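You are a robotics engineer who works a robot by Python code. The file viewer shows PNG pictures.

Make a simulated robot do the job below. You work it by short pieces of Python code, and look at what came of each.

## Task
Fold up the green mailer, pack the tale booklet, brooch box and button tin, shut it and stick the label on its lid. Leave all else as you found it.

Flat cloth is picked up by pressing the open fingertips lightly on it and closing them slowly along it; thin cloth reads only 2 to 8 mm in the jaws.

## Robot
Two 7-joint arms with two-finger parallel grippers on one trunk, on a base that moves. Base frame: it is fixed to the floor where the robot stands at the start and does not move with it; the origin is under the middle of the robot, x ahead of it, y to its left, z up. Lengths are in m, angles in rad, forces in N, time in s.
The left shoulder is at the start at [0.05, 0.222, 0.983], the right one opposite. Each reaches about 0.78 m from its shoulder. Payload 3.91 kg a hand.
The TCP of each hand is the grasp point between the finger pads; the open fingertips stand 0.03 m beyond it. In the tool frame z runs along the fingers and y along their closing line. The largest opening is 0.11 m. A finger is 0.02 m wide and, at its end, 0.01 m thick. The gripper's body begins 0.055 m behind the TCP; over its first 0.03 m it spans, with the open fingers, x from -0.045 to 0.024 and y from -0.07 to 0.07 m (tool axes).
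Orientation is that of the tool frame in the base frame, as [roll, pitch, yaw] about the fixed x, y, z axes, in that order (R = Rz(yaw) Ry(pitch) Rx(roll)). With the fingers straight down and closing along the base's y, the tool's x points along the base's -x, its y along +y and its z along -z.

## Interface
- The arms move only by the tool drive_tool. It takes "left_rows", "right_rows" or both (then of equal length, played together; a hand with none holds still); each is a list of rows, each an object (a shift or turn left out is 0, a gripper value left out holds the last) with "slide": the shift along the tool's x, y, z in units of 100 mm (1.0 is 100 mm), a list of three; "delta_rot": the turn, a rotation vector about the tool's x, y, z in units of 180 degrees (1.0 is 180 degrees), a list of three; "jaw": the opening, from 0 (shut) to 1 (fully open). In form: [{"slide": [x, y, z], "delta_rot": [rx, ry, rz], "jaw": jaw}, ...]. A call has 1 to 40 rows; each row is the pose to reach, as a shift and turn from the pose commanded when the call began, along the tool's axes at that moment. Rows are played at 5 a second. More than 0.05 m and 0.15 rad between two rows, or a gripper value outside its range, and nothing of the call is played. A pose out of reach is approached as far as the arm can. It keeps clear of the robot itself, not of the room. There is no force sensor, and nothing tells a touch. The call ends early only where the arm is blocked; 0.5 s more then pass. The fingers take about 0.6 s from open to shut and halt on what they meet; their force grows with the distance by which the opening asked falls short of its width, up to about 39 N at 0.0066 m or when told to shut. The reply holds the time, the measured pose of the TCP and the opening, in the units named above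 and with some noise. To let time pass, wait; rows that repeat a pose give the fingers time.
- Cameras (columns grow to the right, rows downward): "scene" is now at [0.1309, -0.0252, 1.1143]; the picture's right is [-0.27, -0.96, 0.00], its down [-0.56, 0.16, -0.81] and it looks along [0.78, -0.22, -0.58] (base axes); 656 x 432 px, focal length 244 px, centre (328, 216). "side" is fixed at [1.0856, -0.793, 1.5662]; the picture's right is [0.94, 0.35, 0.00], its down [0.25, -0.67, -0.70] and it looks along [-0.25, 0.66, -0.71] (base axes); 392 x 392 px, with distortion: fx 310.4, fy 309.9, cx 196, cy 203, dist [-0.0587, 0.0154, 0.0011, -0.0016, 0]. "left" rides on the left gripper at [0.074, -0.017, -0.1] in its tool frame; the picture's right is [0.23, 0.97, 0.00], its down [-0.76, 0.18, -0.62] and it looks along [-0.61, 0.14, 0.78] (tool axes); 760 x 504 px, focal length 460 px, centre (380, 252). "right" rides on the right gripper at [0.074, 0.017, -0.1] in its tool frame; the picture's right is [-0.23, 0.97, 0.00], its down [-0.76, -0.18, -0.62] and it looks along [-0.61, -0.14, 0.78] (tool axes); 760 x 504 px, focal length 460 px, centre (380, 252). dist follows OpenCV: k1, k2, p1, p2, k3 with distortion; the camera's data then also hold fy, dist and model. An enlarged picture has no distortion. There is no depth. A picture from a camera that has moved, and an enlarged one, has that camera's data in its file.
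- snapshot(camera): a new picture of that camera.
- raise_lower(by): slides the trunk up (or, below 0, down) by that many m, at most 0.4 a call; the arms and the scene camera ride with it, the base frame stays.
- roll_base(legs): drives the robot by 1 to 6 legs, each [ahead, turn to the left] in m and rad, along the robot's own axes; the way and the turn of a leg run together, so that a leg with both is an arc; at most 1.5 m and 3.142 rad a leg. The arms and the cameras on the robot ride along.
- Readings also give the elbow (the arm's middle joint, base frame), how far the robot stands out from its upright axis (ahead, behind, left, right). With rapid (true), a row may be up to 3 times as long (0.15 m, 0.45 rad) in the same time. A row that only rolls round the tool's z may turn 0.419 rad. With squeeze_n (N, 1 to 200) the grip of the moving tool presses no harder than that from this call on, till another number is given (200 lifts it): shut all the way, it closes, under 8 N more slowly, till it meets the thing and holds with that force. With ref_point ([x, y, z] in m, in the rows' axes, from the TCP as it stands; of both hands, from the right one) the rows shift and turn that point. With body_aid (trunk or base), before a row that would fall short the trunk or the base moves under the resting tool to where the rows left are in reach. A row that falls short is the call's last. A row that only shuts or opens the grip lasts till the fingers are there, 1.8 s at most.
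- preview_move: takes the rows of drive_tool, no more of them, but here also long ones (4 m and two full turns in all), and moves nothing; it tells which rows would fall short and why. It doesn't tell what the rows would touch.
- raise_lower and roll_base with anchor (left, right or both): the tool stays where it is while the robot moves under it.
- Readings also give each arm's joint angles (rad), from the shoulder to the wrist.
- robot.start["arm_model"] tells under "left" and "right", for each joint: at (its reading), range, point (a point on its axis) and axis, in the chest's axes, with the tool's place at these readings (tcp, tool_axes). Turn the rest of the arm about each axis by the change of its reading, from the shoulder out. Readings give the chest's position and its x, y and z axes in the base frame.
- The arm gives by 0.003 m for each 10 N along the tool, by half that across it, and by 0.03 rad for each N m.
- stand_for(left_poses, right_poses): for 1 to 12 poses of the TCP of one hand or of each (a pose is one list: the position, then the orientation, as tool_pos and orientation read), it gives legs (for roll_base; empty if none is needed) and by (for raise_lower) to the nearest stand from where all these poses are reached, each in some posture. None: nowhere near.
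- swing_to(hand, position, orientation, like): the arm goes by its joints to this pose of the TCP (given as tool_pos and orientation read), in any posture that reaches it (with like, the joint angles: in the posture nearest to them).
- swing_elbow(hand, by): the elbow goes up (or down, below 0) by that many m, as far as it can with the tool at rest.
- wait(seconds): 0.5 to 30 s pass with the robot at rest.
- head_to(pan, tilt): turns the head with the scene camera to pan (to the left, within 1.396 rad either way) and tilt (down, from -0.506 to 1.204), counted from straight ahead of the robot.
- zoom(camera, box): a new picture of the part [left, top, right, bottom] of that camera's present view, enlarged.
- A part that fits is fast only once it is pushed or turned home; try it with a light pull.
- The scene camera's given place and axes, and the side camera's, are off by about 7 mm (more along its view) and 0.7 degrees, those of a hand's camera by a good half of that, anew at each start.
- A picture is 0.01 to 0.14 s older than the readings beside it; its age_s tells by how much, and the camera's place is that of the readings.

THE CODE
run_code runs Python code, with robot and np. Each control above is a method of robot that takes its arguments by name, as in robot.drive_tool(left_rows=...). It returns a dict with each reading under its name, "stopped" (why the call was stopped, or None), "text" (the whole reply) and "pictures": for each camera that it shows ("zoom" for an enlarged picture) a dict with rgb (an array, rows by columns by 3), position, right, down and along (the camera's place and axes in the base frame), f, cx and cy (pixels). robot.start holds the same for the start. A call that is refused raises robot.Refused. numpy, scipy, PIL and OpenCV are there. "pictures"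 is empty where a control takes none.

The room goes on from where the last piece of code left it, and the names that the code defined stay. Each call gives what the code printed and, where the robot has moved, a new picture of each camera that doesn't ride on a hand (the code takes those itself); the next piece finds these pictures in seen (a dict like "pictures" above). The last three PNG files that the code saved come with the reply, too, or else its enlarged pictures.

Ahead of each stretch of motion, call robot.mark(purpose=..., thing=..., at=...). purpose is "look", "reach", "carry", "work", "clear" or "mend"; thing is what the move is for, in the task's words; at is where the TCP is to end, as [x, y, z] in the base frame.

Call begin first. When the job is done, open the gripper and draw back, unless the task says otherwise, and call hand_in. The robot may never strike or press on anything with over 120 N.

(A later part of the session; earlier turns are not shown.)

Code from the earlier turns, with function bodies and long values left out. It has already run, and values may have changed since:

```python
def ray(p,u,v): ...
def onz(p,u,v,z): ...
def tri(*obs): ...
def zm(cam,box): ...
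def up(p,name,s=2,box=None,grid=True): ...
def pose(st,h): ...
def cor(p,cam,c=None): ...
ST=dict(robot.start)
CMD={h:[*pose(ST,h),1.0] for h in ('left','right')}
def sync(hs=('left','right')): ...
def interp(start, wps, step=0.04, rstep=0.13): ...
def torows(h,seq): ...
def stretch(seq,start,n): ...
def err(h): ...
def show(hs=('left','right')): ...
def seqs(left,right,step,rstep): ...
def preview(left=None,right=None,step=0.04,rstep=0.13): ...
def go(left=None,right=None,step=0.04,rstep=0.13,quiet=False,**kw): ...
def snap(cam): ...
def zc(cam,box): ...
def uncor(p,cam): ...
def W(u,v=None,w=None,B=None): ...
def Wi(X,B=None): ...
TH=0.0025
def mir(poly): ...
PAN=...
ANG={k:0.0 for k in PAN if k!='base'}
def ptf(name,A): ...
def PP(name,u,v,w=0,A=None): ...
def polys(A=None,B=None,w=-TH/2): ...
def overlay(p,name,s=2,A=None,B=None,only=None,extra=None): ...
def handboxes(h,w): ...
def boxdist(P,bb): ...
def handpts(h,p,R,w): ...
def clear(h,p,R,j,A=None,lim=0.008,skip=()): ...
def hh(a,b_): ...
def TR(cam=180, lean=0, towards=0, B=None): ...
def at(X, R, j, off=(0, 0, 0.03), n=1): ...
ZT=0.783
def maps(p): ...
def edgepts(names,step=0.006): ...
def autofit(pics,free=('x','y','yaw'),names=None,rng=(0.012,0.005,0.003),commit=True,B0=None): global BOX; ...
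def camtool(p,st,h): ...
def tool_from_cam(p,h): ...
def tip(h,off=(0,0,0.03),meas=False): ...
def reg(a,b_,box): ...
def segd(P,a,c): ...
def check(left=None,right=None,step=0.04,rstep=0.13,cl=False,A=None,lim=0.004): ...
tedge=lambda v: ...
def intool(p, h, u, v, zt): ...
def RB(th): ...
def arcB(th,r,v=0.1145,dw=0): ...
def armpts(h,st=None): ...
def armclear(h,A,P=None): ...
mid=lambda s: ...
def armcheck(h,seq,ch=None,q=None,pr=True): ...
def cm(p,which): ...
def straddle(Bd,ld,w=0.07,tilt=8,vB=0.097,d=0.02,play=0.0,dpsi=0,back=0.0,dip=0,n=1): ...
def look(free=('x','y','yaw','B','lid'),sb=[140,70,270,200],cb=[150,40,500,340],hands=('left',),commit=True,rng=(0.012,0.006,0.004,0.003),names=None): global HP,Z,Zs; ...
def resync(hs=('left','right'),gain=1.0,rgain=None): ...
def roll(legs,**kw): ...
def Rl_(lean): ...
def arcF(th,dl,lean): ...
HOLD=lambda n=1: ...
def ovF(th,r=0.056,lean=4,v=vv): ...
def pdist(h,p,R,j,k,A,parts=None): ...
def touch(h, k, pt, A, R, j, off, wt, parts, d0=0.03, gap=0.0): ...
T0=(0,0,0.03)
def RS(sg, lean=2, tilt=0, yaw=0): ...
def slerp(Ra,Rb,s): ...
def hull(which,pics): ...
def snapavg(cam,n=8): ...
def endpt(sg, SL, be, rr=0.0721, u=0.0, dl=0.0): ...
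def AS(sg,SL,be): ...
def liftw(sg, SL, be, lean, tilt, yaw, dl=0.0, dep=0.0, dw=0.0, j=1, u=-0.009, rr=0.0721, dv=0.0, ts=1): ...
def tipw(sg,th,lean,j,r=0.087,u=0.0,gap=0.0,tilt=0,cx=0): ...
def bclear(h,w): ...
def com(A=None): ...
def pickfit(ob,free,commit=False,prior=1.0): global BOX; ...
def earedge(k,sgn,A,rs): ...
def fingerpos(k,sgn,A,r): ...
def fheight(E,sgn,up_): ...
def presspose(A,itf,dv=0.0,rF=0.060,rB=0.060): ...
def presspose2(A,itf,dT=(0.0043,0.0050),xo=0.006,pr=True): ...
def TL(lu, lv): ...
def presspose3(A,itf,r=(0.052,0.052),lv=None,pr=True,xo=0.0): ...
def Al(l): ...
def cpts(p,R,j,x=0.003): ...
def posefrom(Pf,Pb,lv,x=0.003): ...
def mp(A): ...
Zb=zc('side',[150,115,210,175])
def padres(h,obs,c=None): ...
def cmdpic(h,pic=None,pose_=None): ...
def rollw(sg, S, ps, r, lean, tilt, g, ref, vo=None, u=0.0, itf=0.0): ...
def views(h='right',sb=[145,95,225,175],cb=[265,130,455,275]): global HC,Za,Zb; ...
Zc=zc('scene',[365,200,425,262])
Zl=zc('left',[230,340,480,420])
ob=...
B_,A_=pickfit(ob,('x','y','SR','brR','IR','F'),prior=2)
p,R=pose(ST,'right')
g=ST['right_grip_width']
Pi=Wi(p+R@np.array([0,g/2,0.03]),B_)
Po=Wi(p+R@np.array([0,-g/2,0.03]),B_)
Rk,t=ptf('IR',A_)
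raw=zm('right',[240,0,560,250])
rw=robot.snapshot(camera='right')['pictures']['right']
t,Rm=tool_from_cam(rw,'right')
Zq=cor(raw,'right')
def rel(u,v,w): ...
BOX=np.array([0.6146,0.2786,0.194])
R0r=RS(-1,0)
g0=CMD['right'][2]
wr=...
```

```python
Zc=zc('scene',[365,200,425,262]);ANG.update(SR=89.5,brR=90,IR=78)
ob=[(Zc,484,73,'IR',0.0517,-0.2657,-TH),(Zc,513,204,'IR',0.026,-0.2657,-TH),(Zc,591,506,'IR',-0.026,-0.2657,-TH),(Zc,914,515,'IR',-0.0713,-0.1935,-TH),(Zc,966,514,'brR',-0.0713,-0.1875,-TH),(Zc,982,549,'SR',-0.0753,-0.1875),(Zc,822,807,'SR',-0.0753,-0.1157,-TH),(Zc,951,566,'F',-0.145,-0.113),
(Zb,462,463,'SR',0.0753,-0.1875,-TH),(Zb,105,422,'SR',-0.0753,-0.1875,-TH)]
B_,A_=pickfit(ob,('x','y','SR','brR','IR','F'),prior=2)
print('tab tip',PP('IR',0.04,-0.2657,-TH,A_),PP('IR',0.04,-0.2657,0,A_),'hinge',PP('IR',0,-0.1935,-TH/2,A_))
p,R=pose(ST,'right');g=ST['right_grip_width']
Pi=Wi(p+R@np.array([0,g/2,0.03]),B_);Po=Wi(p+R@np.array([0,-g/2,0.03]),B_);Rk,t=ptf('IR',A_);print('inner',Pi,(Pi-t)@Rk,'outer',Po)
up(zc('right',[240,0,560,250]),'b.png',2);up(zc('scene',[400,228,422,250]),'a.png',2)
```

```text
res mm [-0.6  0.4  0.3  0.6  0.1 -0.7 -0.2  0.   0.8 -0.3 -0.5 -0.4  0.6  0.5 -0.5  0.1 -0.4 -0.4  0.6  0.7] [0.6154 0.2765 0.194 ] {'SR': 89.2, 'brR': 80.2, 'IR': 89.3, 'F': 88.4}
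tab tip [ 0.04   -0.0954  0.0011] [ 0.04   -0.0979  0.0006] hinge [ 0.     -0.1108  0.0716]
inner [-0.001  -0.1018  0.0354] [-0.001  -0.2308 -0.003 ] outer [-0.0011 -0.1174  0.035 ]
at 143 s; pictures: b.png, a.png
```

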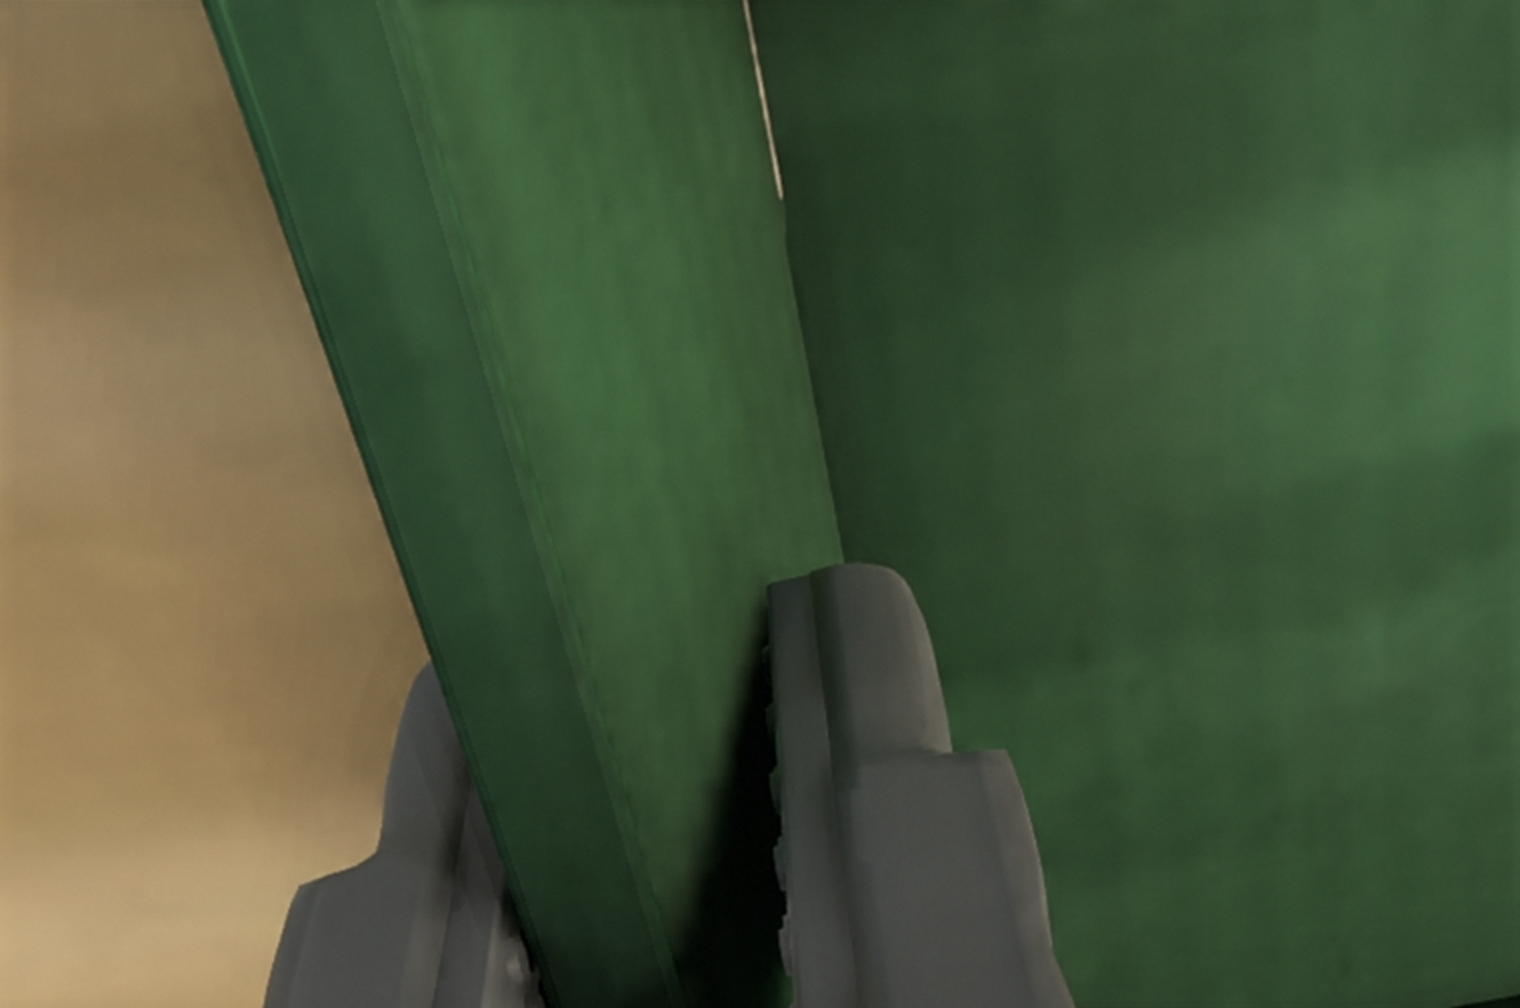

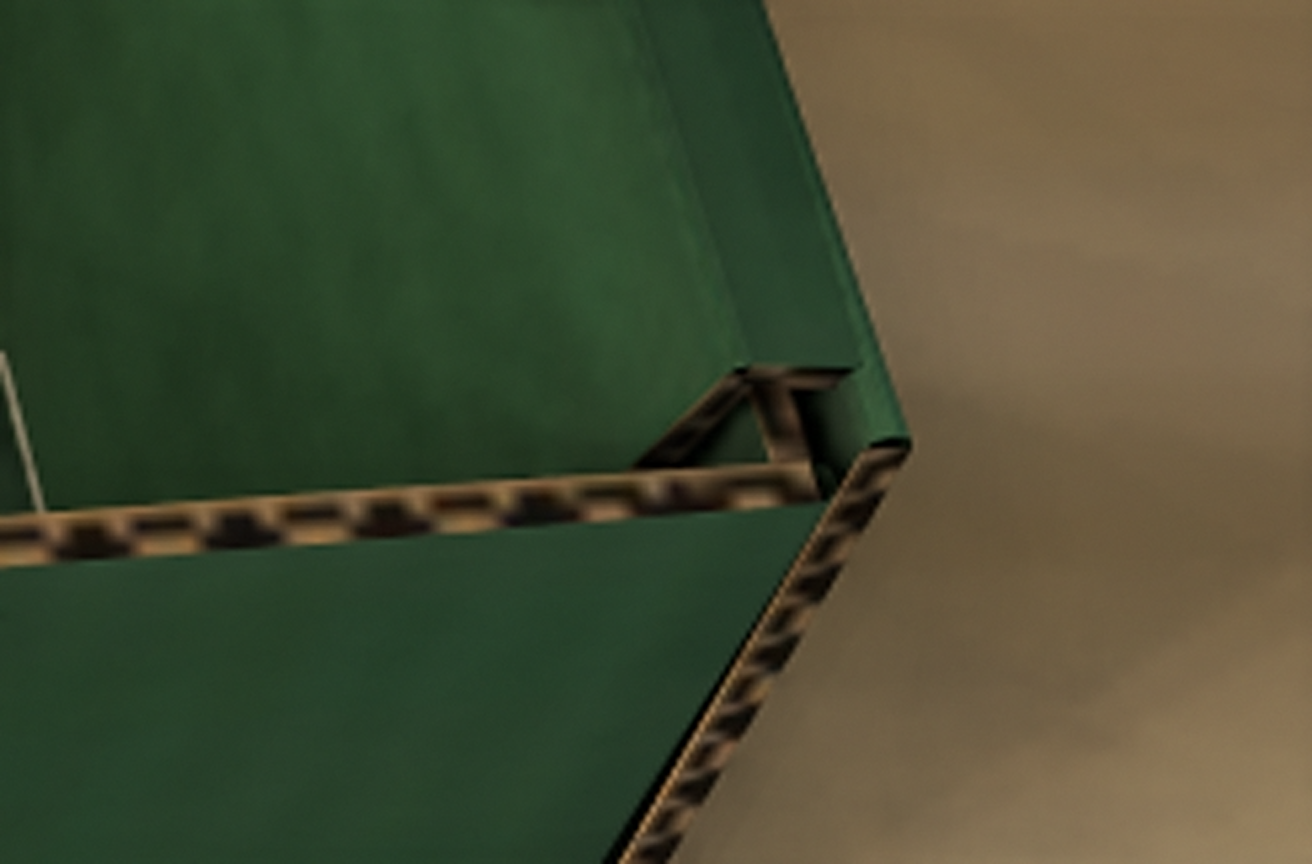

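```python
import inspect
BOX[:]=[0.6154,0.2765,0.194]
ANG.update({'SR':89.2,'brR':80,'IR':89})
views()
print(tip('right'),tip('right',meas=True),tip('left'))
show()
print(PAN)
```

```text
[-0.0004 -0.1113  0.034 ] [-0.001  -0.1096  0.0352] [-0.0052  0.1091  0.0535]
left pos [0.5928 0.3852 0.8744] err mm [ 1.1 -0.1  8.1] deg [-0.  -0.3 -0.4] w 0.0235 q [ 1.36  0.62 -1.45  1.98  1.52 -1.58 -0.14] elbow [0.492 0.667 1.043]
right pos [0.6358 0.1682 0.8482] err mm [-0.7  1.   1.2] deg [ 1.1  0.5 -0.3] w 0.0156 q [ 1.9   0.6  -2.17  1.99 -1.46  1.07 -1.93] elbow [ 0.572 -0.083  1.168]
{'base': (None, None, None, [(-0.075, -0.1157), (-0.075, 0.1157), (0.075, 0.1157), (0.075, -0.1157)]), 'F': ('base', (-0.075, 0), (0, 1, 0), [(-0.075, -0.113), (-0.145, -0.113), (-0.145, -0.011), (-0.1345, 0), (-0.145, 0.011), (-0.145, 0.113), (-0.075, 0.113)]), 'B': ('base', (0.075, 0), (0, -1, 0), [(0.075, -0.113), (0.145, -0.113), (0.145, 0.113), (0.075, 0.113)]), 'lid': ('B', (0.145, 0), (0, -1, 0), [(0.145, -0.1055), (0.2905, -0.1055), (0.2905, 0.1055), (0.145, 0.1055)]), 'tuck': ('lid', (0.2905, 0), (0, -1, 0), [(0.2905, -0.1), (0.334, -0.1), (0.346, -0.0967), (0.353, -0.0885), (0.3552, -0.077), (0.3552, 0.077), (0.353, 0.0885), (0.346, 0.0967), (0.334, 0.1), (0.2905, 0.1)]), 'eFL': ('F', (0, 0.113), (1, 0, 0), [(-0.0777, 0.113), (-0.0777, 0.1796), (-0.0814, 0.1825), (-0.128, 0.1825), (-0.1405, 0.1575), (-0.143, 0.113)]), 'eBL': ('B', (0, 0.113), (1, 0, 0), [(0.0777, 0.113), (0.0777, 0.1796), (0.0814, 0.1825), (0.128, 0.1825), (0.1405, 0.1575), (0.143, 0.113)]), 'SL': ('base', (0, 0.1157), (1, 0, 0), [(-0.0753, 0.1157), (-0.0753, 0.1875), (0.0753, 0.1875), (0.0753, 0.1157)]), 'brL': ('SL', (0, 0.1875), (1, 0, 0), [(-0.0713, 0.1875), (-0.0713, 0.1935), (0.0713, 0.1935), (0.0713, 0.1875)]),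 'IL': ('brL', (0, 0.1935), (1, 0, 0), [(-0.0713, 0.1935), (-0.0683, 0.2626), (-0.053, 0.2626), (-0.0517, 0.2657), (-0.026, 0.2657), (-0.025, 0.2626), (0.025, 0.2626), (0.026, 0.2657), (0.0517, 0.2657), (0.053, 0.2626), (0.0683, 0.2626), (0.0713, 0.1935)]), 'DL': ('lid', (0, 0.1055), (1, 0, 0), [(0.1483, 0.1055), (0.1504, 0.1154), (0.1554, 0.1257), (0.1645, 0.1364), (0.1754, 0.146), (0.1905, 0.1562), (0.209, 0.1665), (0.2625, 0.1667), (0.2835, 0.1055)]), 'eFR': ('F', (0, -0.113), (-1, 0, 0), [(-0.0777, -0.113), (-0.0777, -0.1796), (-0.0814, -0.1825), (-0.128, -0.1825), (-0.1405, -0.1575), (-0.143, -0.113)]), 'eBR': ('B', (0, -0.113), (-1, 0, 0), [(0.0777, -0.113), (0.0777, -0.1796), (0.0814, -0.1825), (0.128, -0.1825), (0.1405, -0.1575), (0.143, -0.113)]), 'SR': ('base', (0, -0.1157), (-1, 0, 0), [(-0.0753, -0.1157), (-0.0753, -0.1875), (0.0753, -0.1875), (0.0753, -0.1157)]), 'brR': ('SR', (0, -0.1875), (-1, 0, 0), [(-0.0713, -0.1875), (-0.0713, -0.1935), (0.0713, -0.1935), (0.0713, -0.1875)]), 'IR': ('brR', (0, -0.1935), (-1, 0, 0), [(-0.0713, -0.1935), (-0.0683, -0.2626), (-0.053, -0.2626), (-0.0517, -0.2657), (-0.026, -0.2657), (-0.025, -0.2626), (0.025, -0.2626), (0.026, -0.2657), (0.0517, -0.2657), (0.053, -0.2626), (0.0683, -0.2626), (0.0713, -0.1935)]), 'DR': ('lid', (0, -0.1055), (-1, 0, 0), [(0.1483, -0.1055), (0.1504, -0.1154), (0.1554, -0.1257), (0.1645, -0.1364), (0.1754, -0.146), (0.1905, -0.1562), (0.209, -0.1665), (0.2625, -0.1667), (0.2835, -0.1055)])}
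at 143 s; pictures: a.png, b.png, c.png
```

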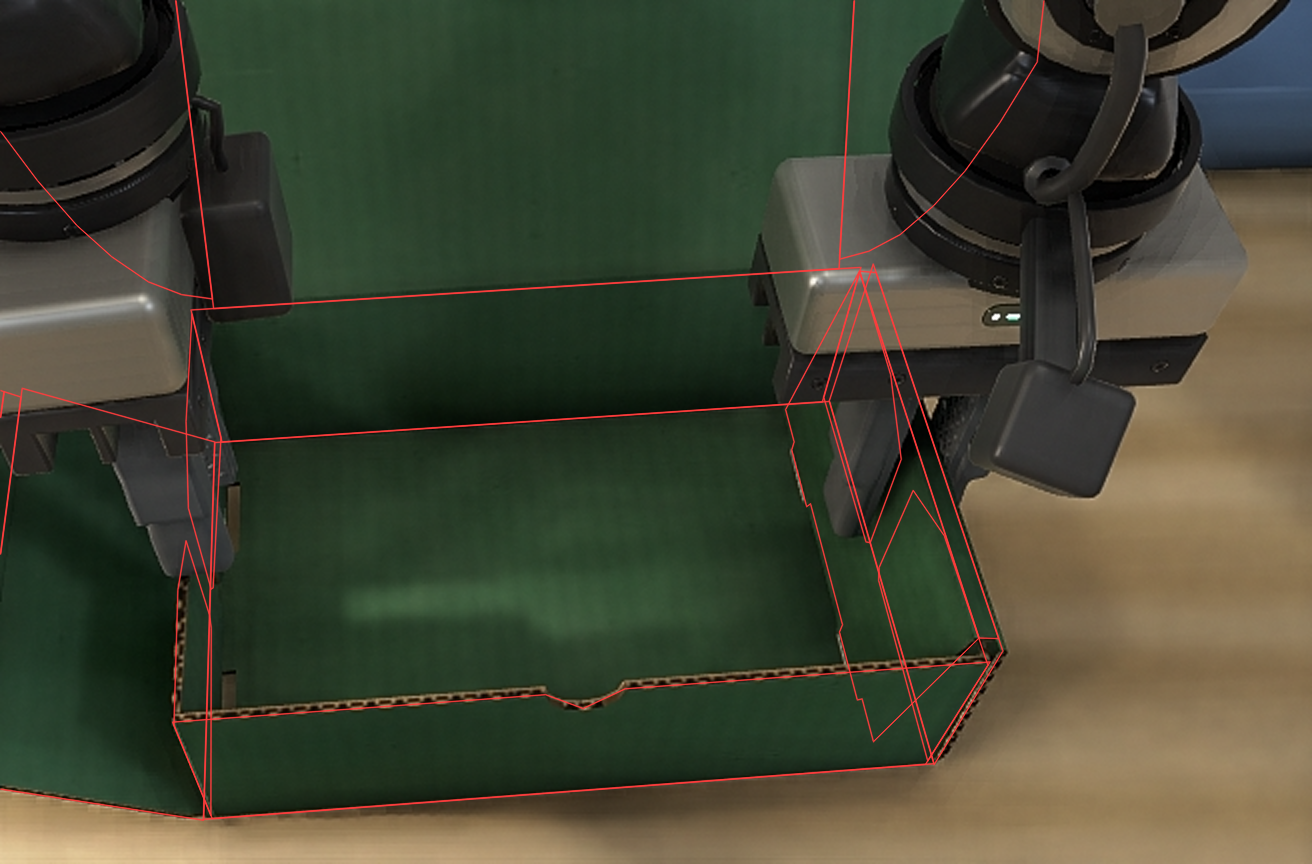

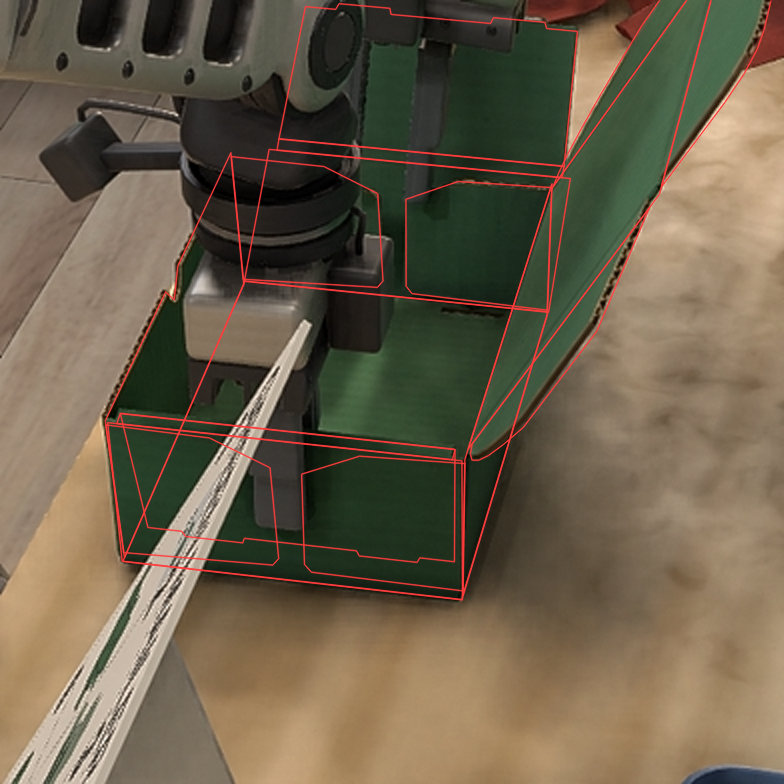

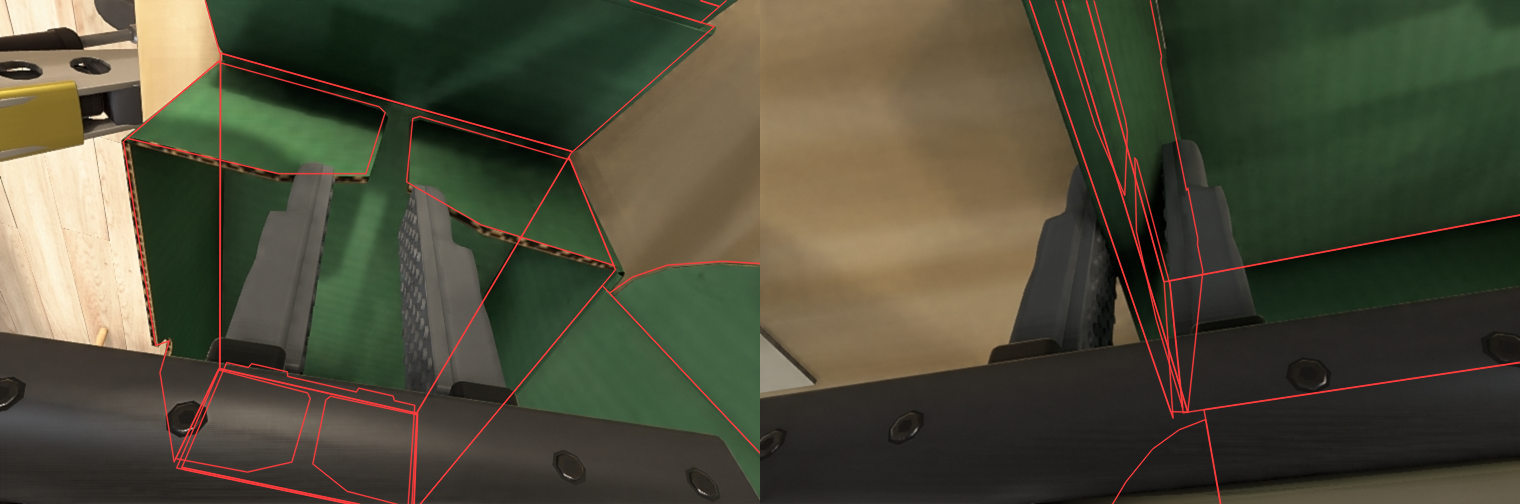

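```python
def pinchw(sg,lean,g,dt,so=-0.00125,u=0.0,gj=None,n=1,dw=0.0):
    # outer pad's plane passes the wall's top edge (s=so,w=0.0706); dt: length of finger below that edge; g gap; gj: commanded gap
    R=RS(sg,lean,0);X=np.array([u,sg*(0.1157-so),0.0706+dw])
    return at(W(X),R,(g if gj is None else gj)/0.11,(0,sg*g/2,0.03-dt),n)
def tips(w,sg):
    p,R,j=w[:3];o=Wi(p+R@np.array([0,sg*j*0.055,0.03]));i=Wi(p+R@np.array([0,-sg*j*0.055,0.03]))
    return 'outer s,w',np.round([0.1157-sg*o[1],o[2]],4),'inner',np.round([0.1157-sg*i[1],i[2]],4)
print(tips((CMD['right'][0],CMD['right'][1],0.0156/0.11),-1))
w1=pinchw(-1,-2,0.024,0.038,so=-0.002);w2=pinchw(-1,-6,0.031,0.057,so=-0.002)
for w in (w1,w2,pinchw(-1,-6,0.0145,0.057)): print(tips(w,-1),clear('right',*w[:3],lim=0.004))
check(None,[w1,w2])
```

```text
('outer s,w', array([-0.0034,  0.034 ]), 'inner', array([0.0122, 0.034 ]))
('outer s,w', array([-0.0033,  0.0326]), 'inner', array([0.0207, 0.0318])) [('eFR', 'tip-', 4.0), ('SR', 'tip-', 0.5), ('SR', 'fin-', -0.3), ('brR', 'fin-', -0.3)]
('outer s,w', array([-0.008 ,  0.0139]), 'inner', array([0.0229, 0.0107])) [('SR', 'tip-', 3.8), ('SR', 'fin-', -0.3), ('brR', 'fin-', -0.3)]
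('outer s,w', array([-0.0072,  0.0139]), 'inner', array([0.0072, 0.0124])) [('eFR', 'tip+', 3.3), ('eBR', 'tip+', 3.3), ('SR', 'tip-', 3.1), ('SR', 'fin-', -1.0), ('brR', 'fin-', -1.0), ('IR', 'tip+', -5.8), ('IR', 'fin+', -2.6)]
right ik err 0.0000 board: arm 0.113 hand 0.156  joint margin 0.35  things 0.379 q [ 1.87  0.47 -2.21  1.95 -1.51  1.11 -1.84] elbow [ 0.59  -0.05   1.165]
hand-hand (99.2, 'body')
2 rows: every row is in reach
at 143 s; pictures: scene, side
```

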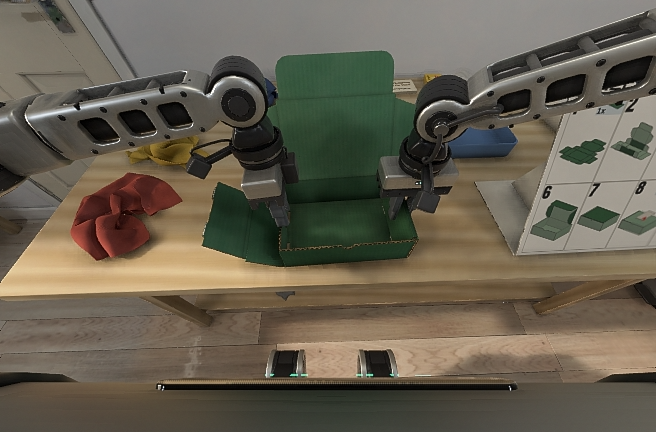

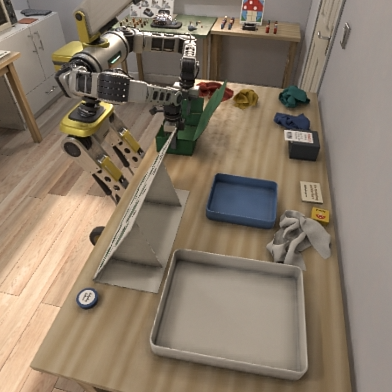

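```python
robot.mark(purpose='mend',thing='right side wall of the green mailer',at=w2[0].tolist())
go(None,[w1,(*w2[:3],3)])
views()
print(tips((*pose(ST,'right'),ST['right_grip_width']/0.11),-1))
```

```text
right pos [0.6354 0.1746 0.8272] err mm [-0.3  1.2  2.1] deg [ 0.1 -0.3 -0.3] w 0.0317 q [ 1.87  0.47 -2.21  1.94 -1.52  1.12 -1.84] elbow [ 0.588 -0.049  1.166]
('outer s,w', array([-0.007,  0.016]), 'inner', array([0.0245, 0.0127]))
at 144 s; pictures: scene, side, a.png, b.png, c.png
```

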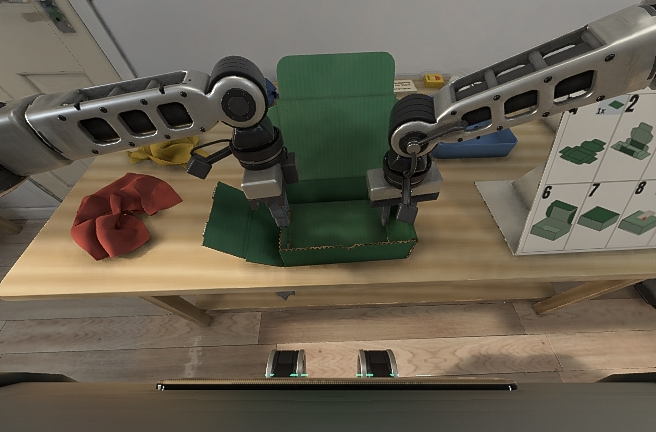

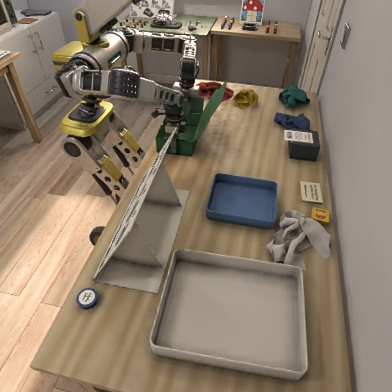

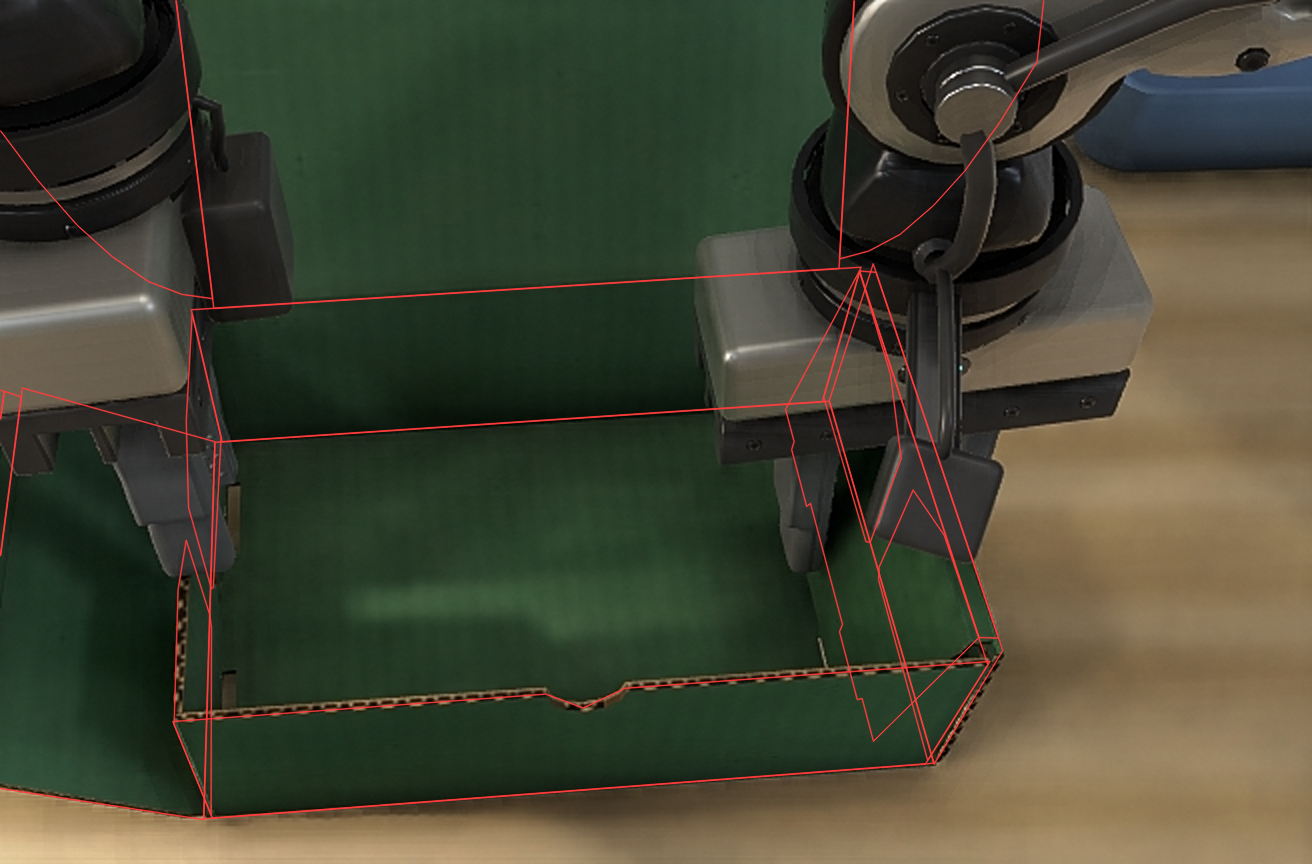

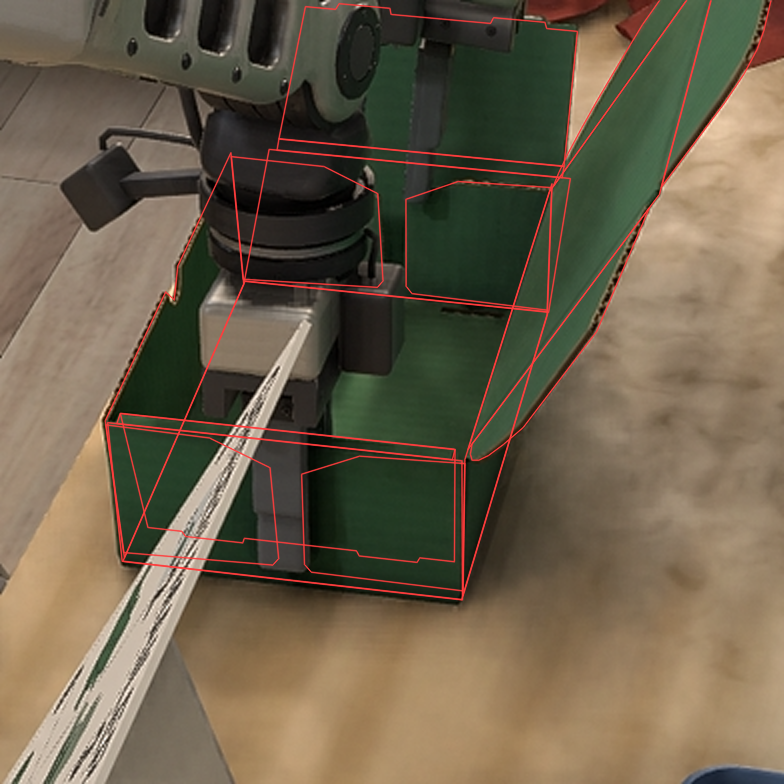

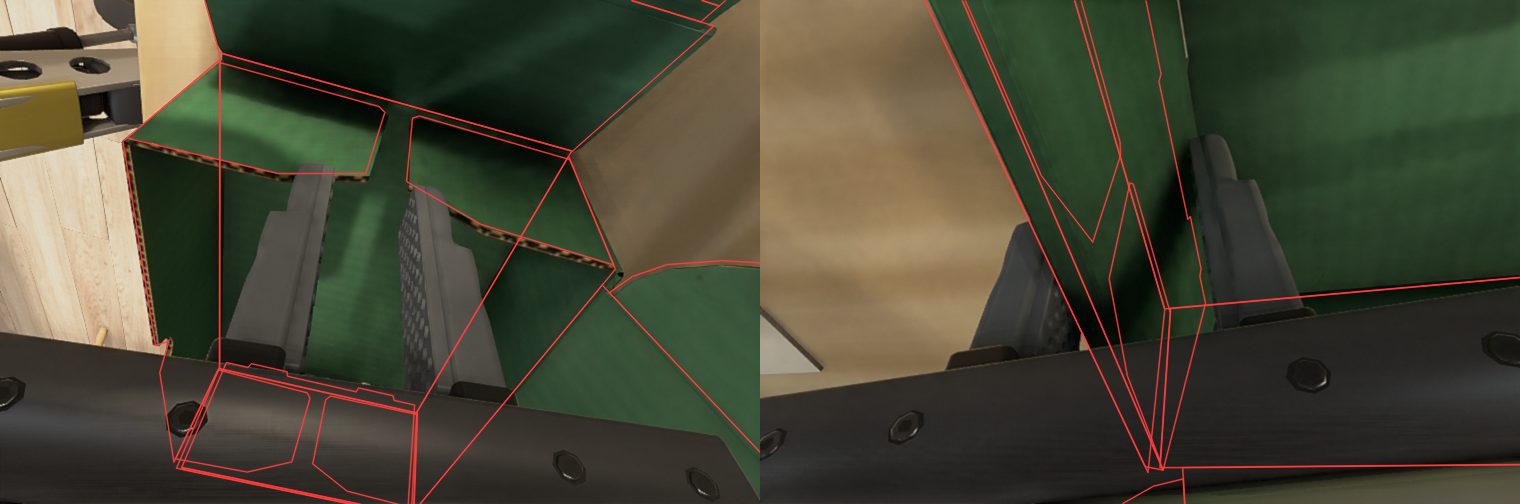

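```python
PW=[pinchw(-1,-6,0.026,0.057,so=-0.0016,gj=0.031),pinchw(-1,-5.5,0.021,0.057,gj=0.026),pinchw(-1,-5,0.0165,0.057,gj=0.021),pinchw(-1,-4,0.0124,0.057,gj=0.016),pinchw(-1,-4,0.0124,0.057,gj=0.006)]
for w in PW: print(tips(w,-1))
robot.mark(purpose='work',thing='right side wall of the green mailer',at=PW[-1][0].tolist())
go(None,PW)
views()
print(tips((*pose(ST,'right'),ST['right_grip_width']/0.11),-1))
```

```text
('outer s,w', array([-0.01  ,  0.0142]), 'inner', array([0.0208, 0.0109]))
('outer s,w', array([-0.0092,  0.0141]), 'inner', array([0.0167, 0.0116]))
('outer s,w', array([-0.0085,  0.014 ]), 'inner', array([0.0125, 0.0122]))
('outer s,w', array([-0.007 ,  0.0139]), 'inner', array([0.0089, 0.0127]))
('outer s,w', array([-0.002 ,  0.0135]), 'inner', array([0.004 , 0.0131]))
right pos [0.6372 0.1674 0.8287] err mm [0.1 1.4 2.5] deg [ 1.5  0.2 -0.3] w 0.0101 q [ 1.87  0.54 -2.2   1.96 -1.52  1.08 -1.89] elbow [ 0.582 -0.067  1.161]
('outer s,w', array([-0.0019,  0.0159]), 'inner', array([0.0082, 0.0155]))
at 145 s; pictures: scene, side, a.png, b.png, c.png
```

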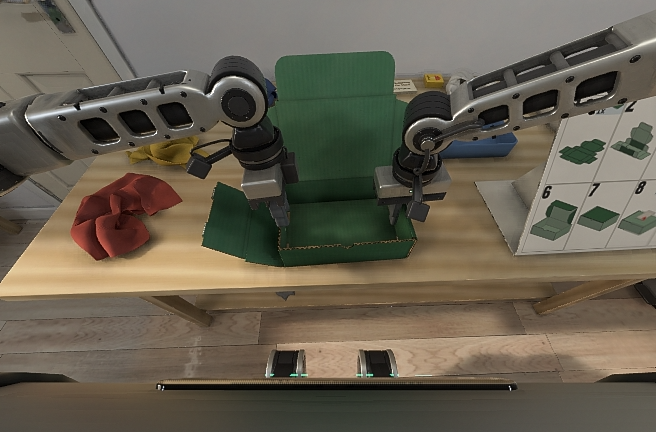

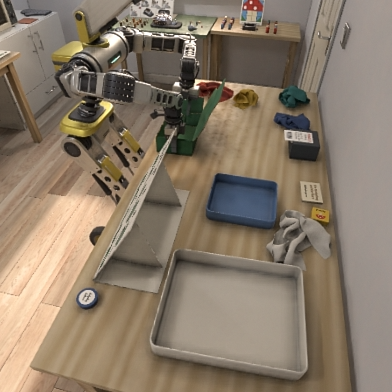

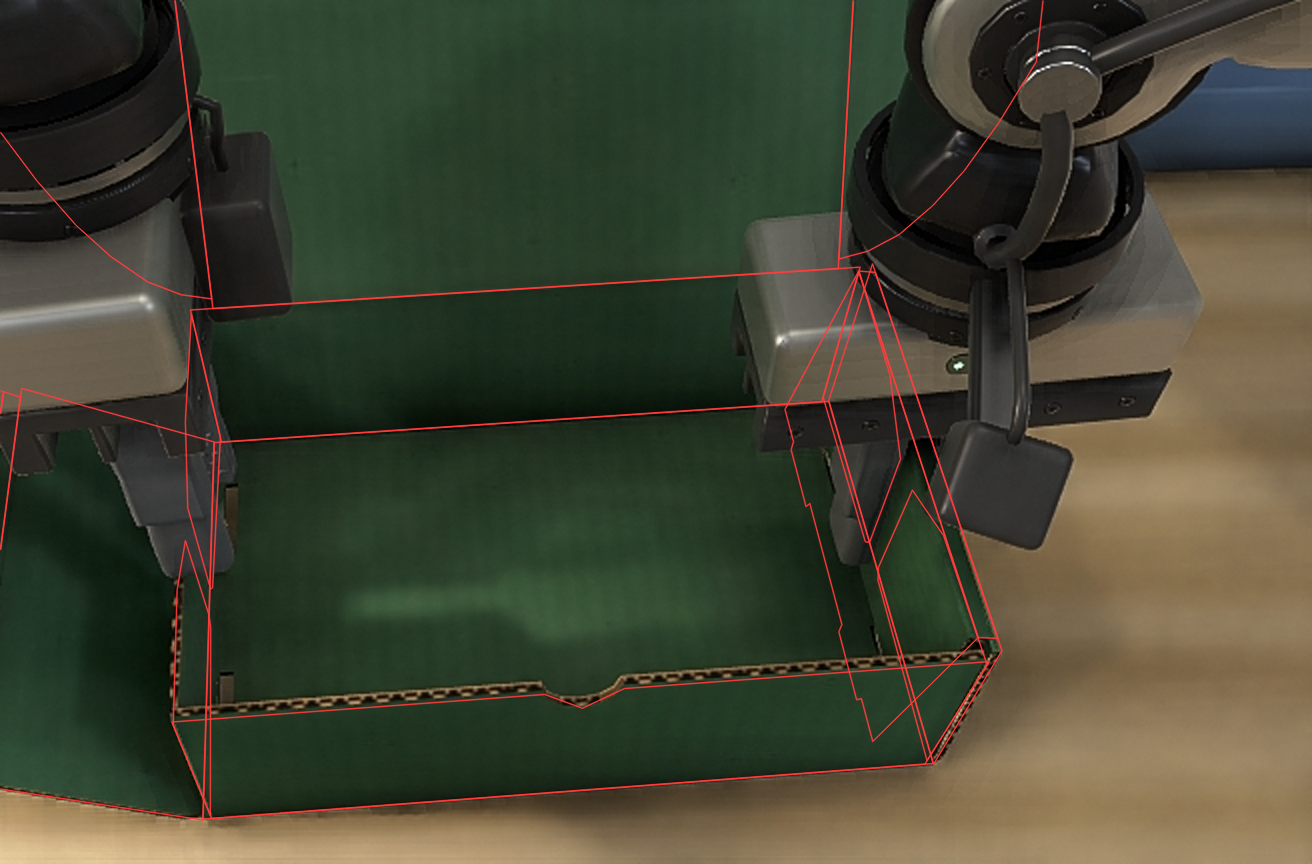

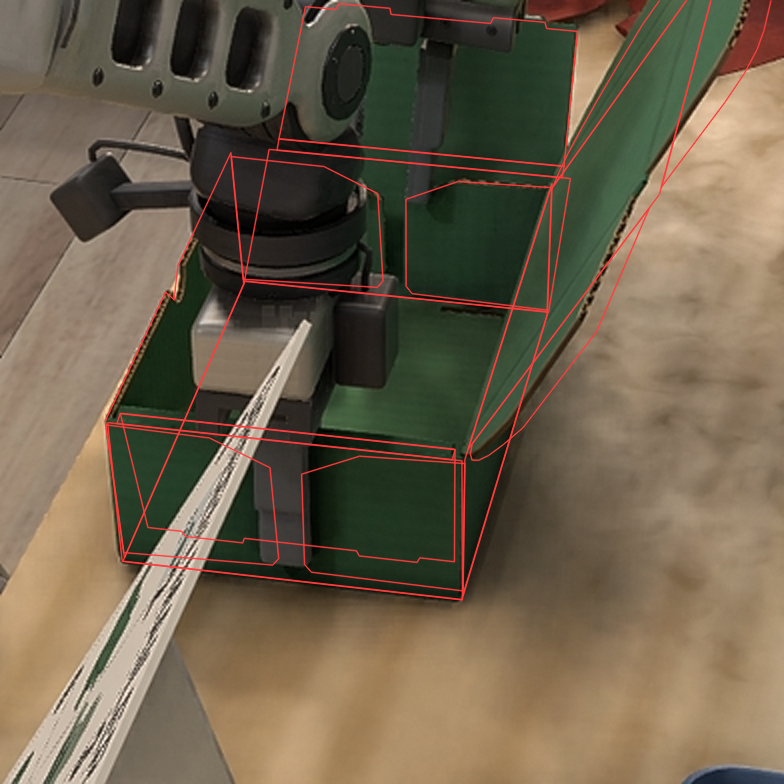

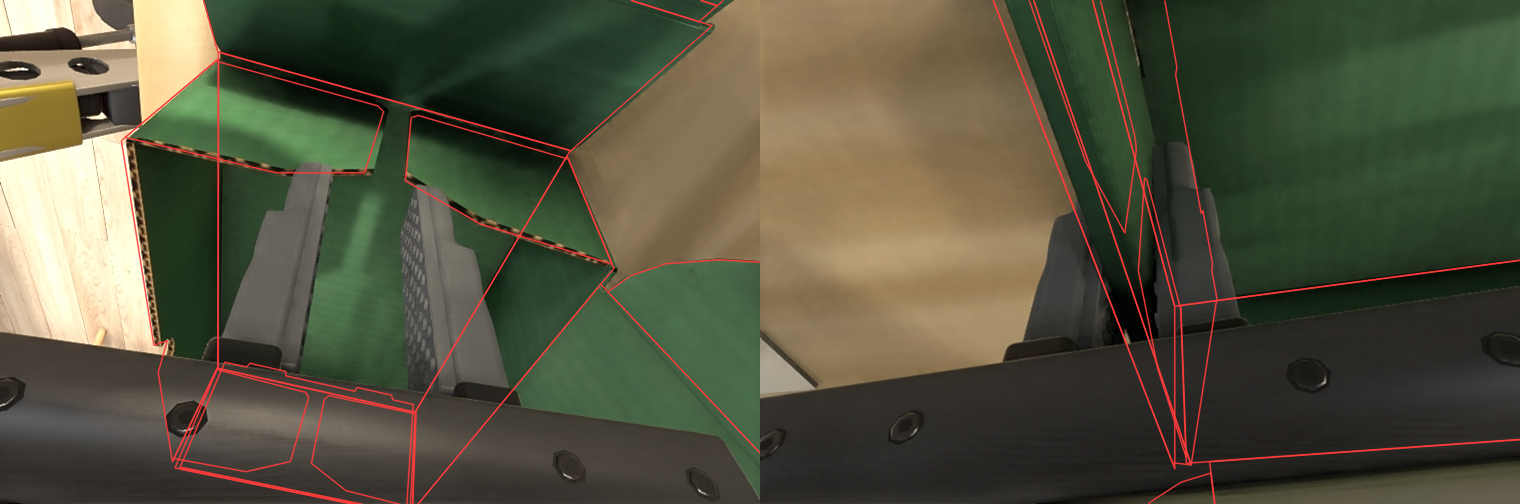

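```python
ANG.update({'SR':90,'brR':90,'IR':90,'F':90,'B':90})
Z1=zc('scene',[375,185,425,245]);up(Z1,'a.png',2)
Z2=zc('right',[300,0,480,160]);up(Z2,'b.png',2)
Z3=zc('left',[0,250,760,504]);up(Z3,'c.png',2)
print(Z1['rgb'].shape,Z2['rgb'].shape)
```

```text
(432, 656, 3) (504, 760, 3)
at 145 s; pictures: a.png, b.png, c.png
```

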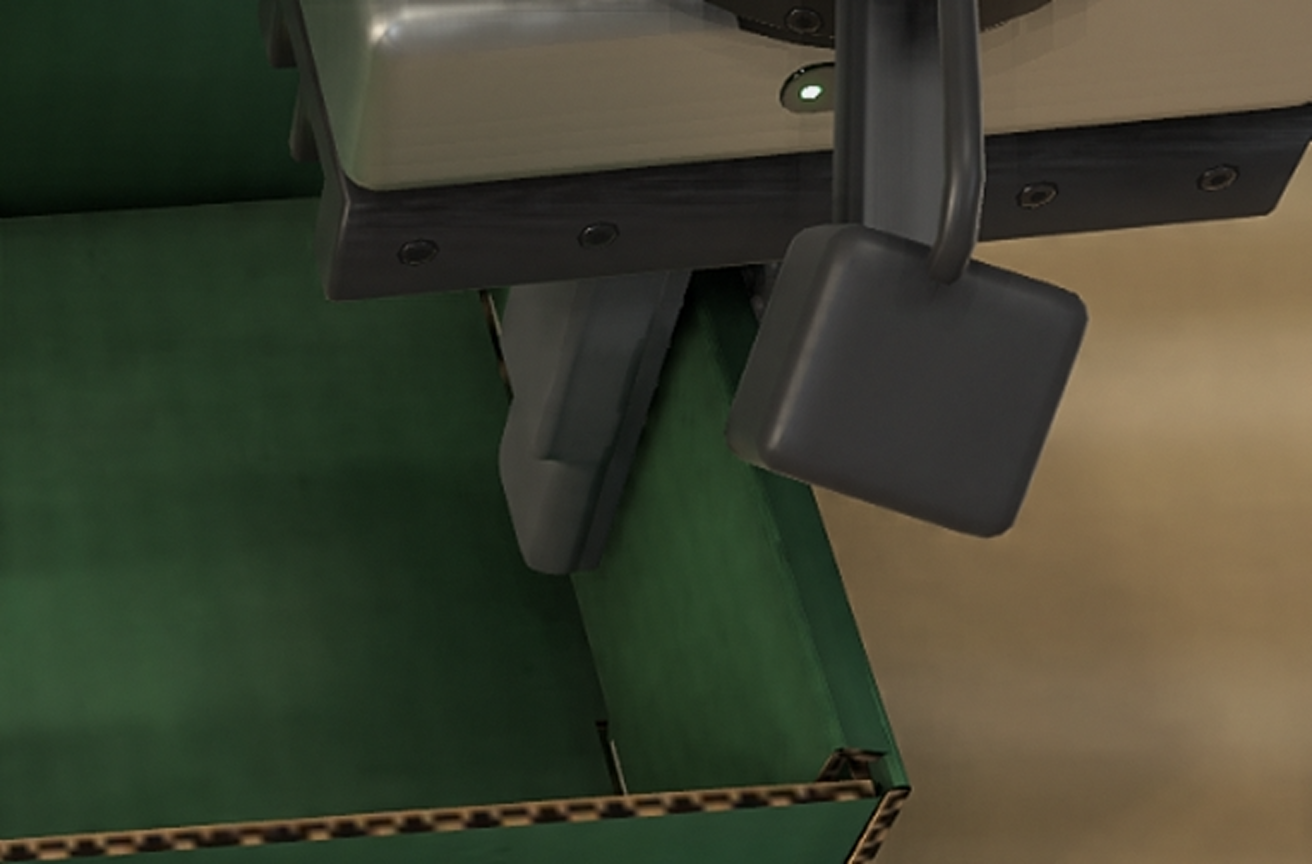

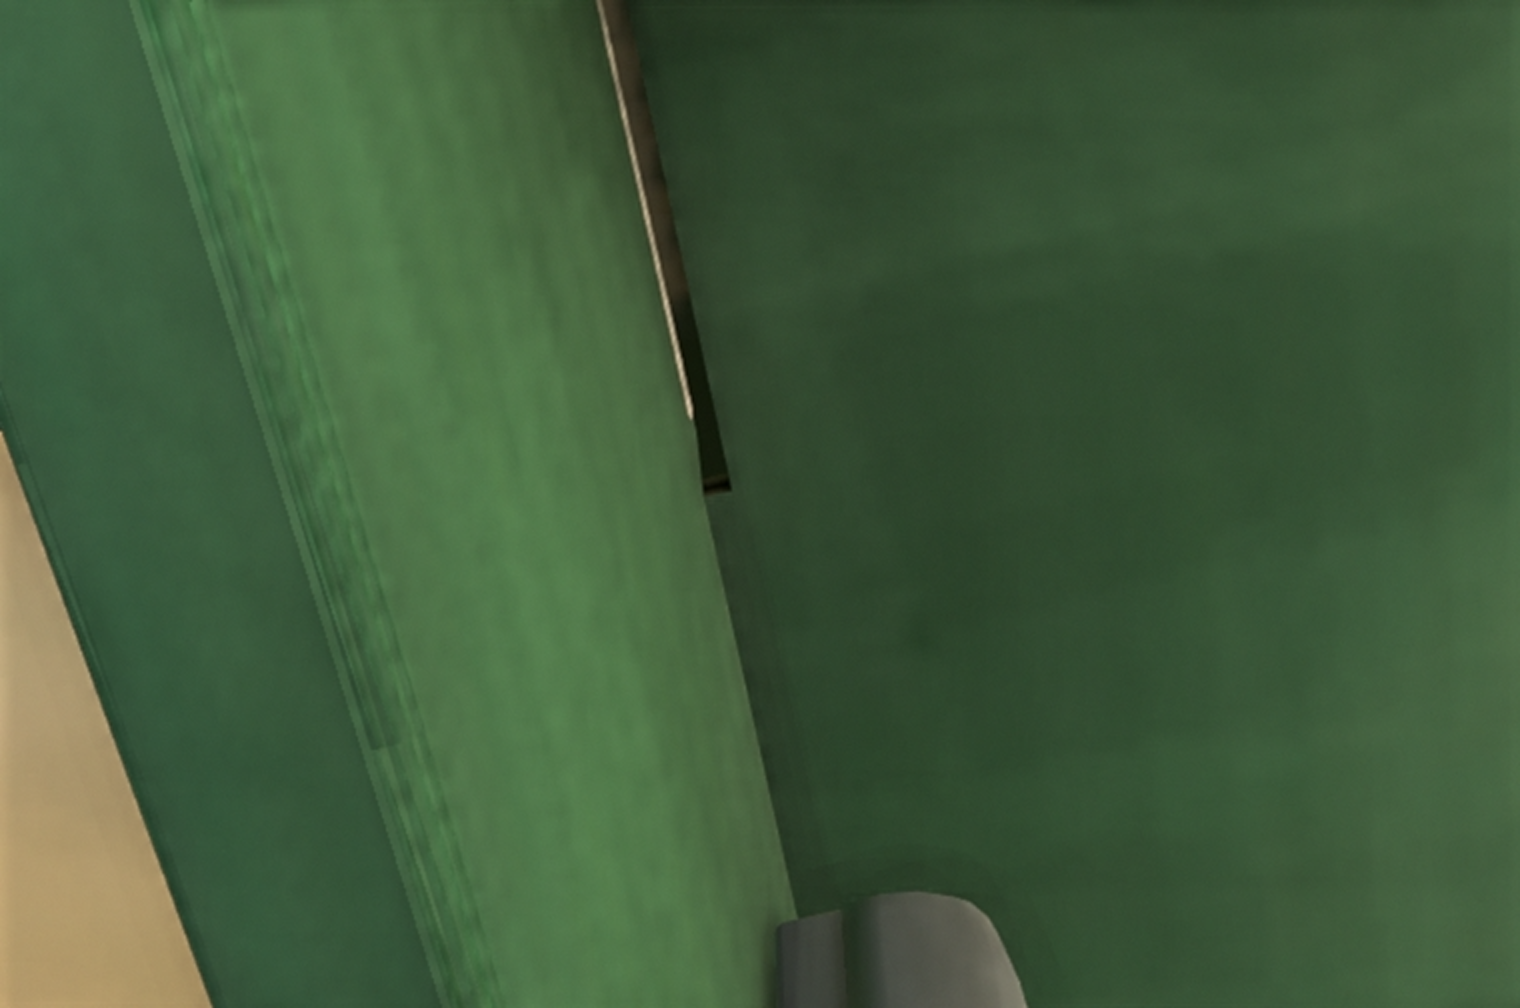

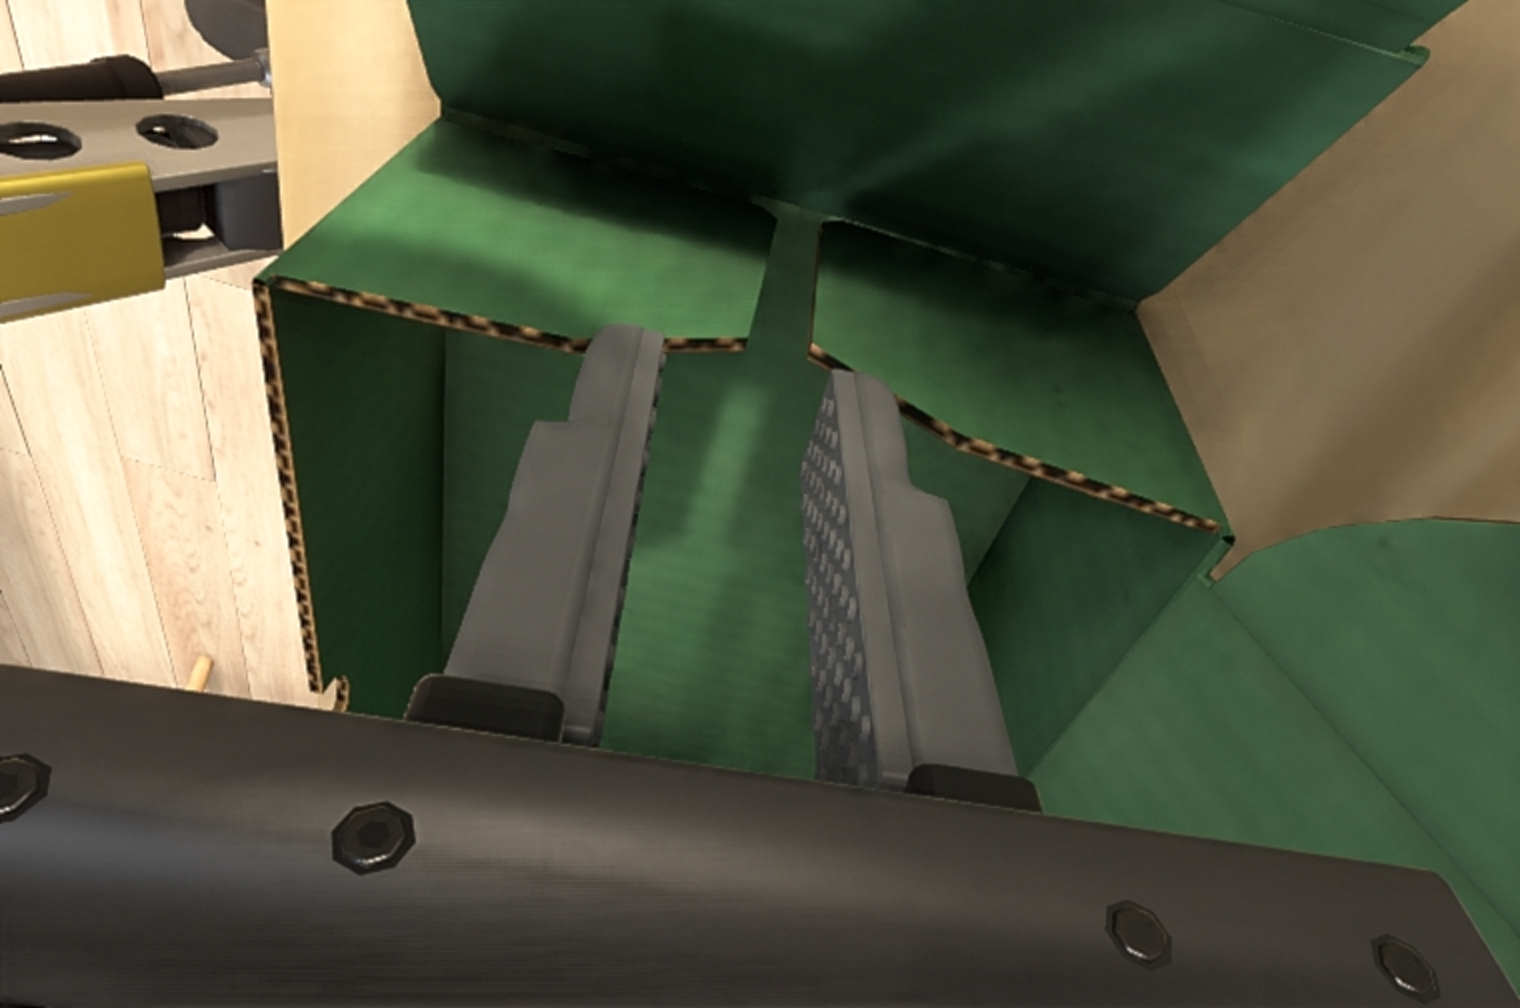

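```python
ANG['lid']=-27
look(free=('x','y','yaw','lid','SL','brL'),sb=[140,70,270,200],cb=[180,40,460,290],hands=('left',),rng=(0.008,0.005,0.003),commit=False)
```

```text
n [280, 187, 57] med mm 1.14 B [0.6158 0.2758 0.1823] deg 10.45 {'lid': np.float64(-27.9), 'SL': np.float64(27.0), 'brL': np.float64(15.7)}
at 145 s; pictures: a.png, b.png, c.png
```

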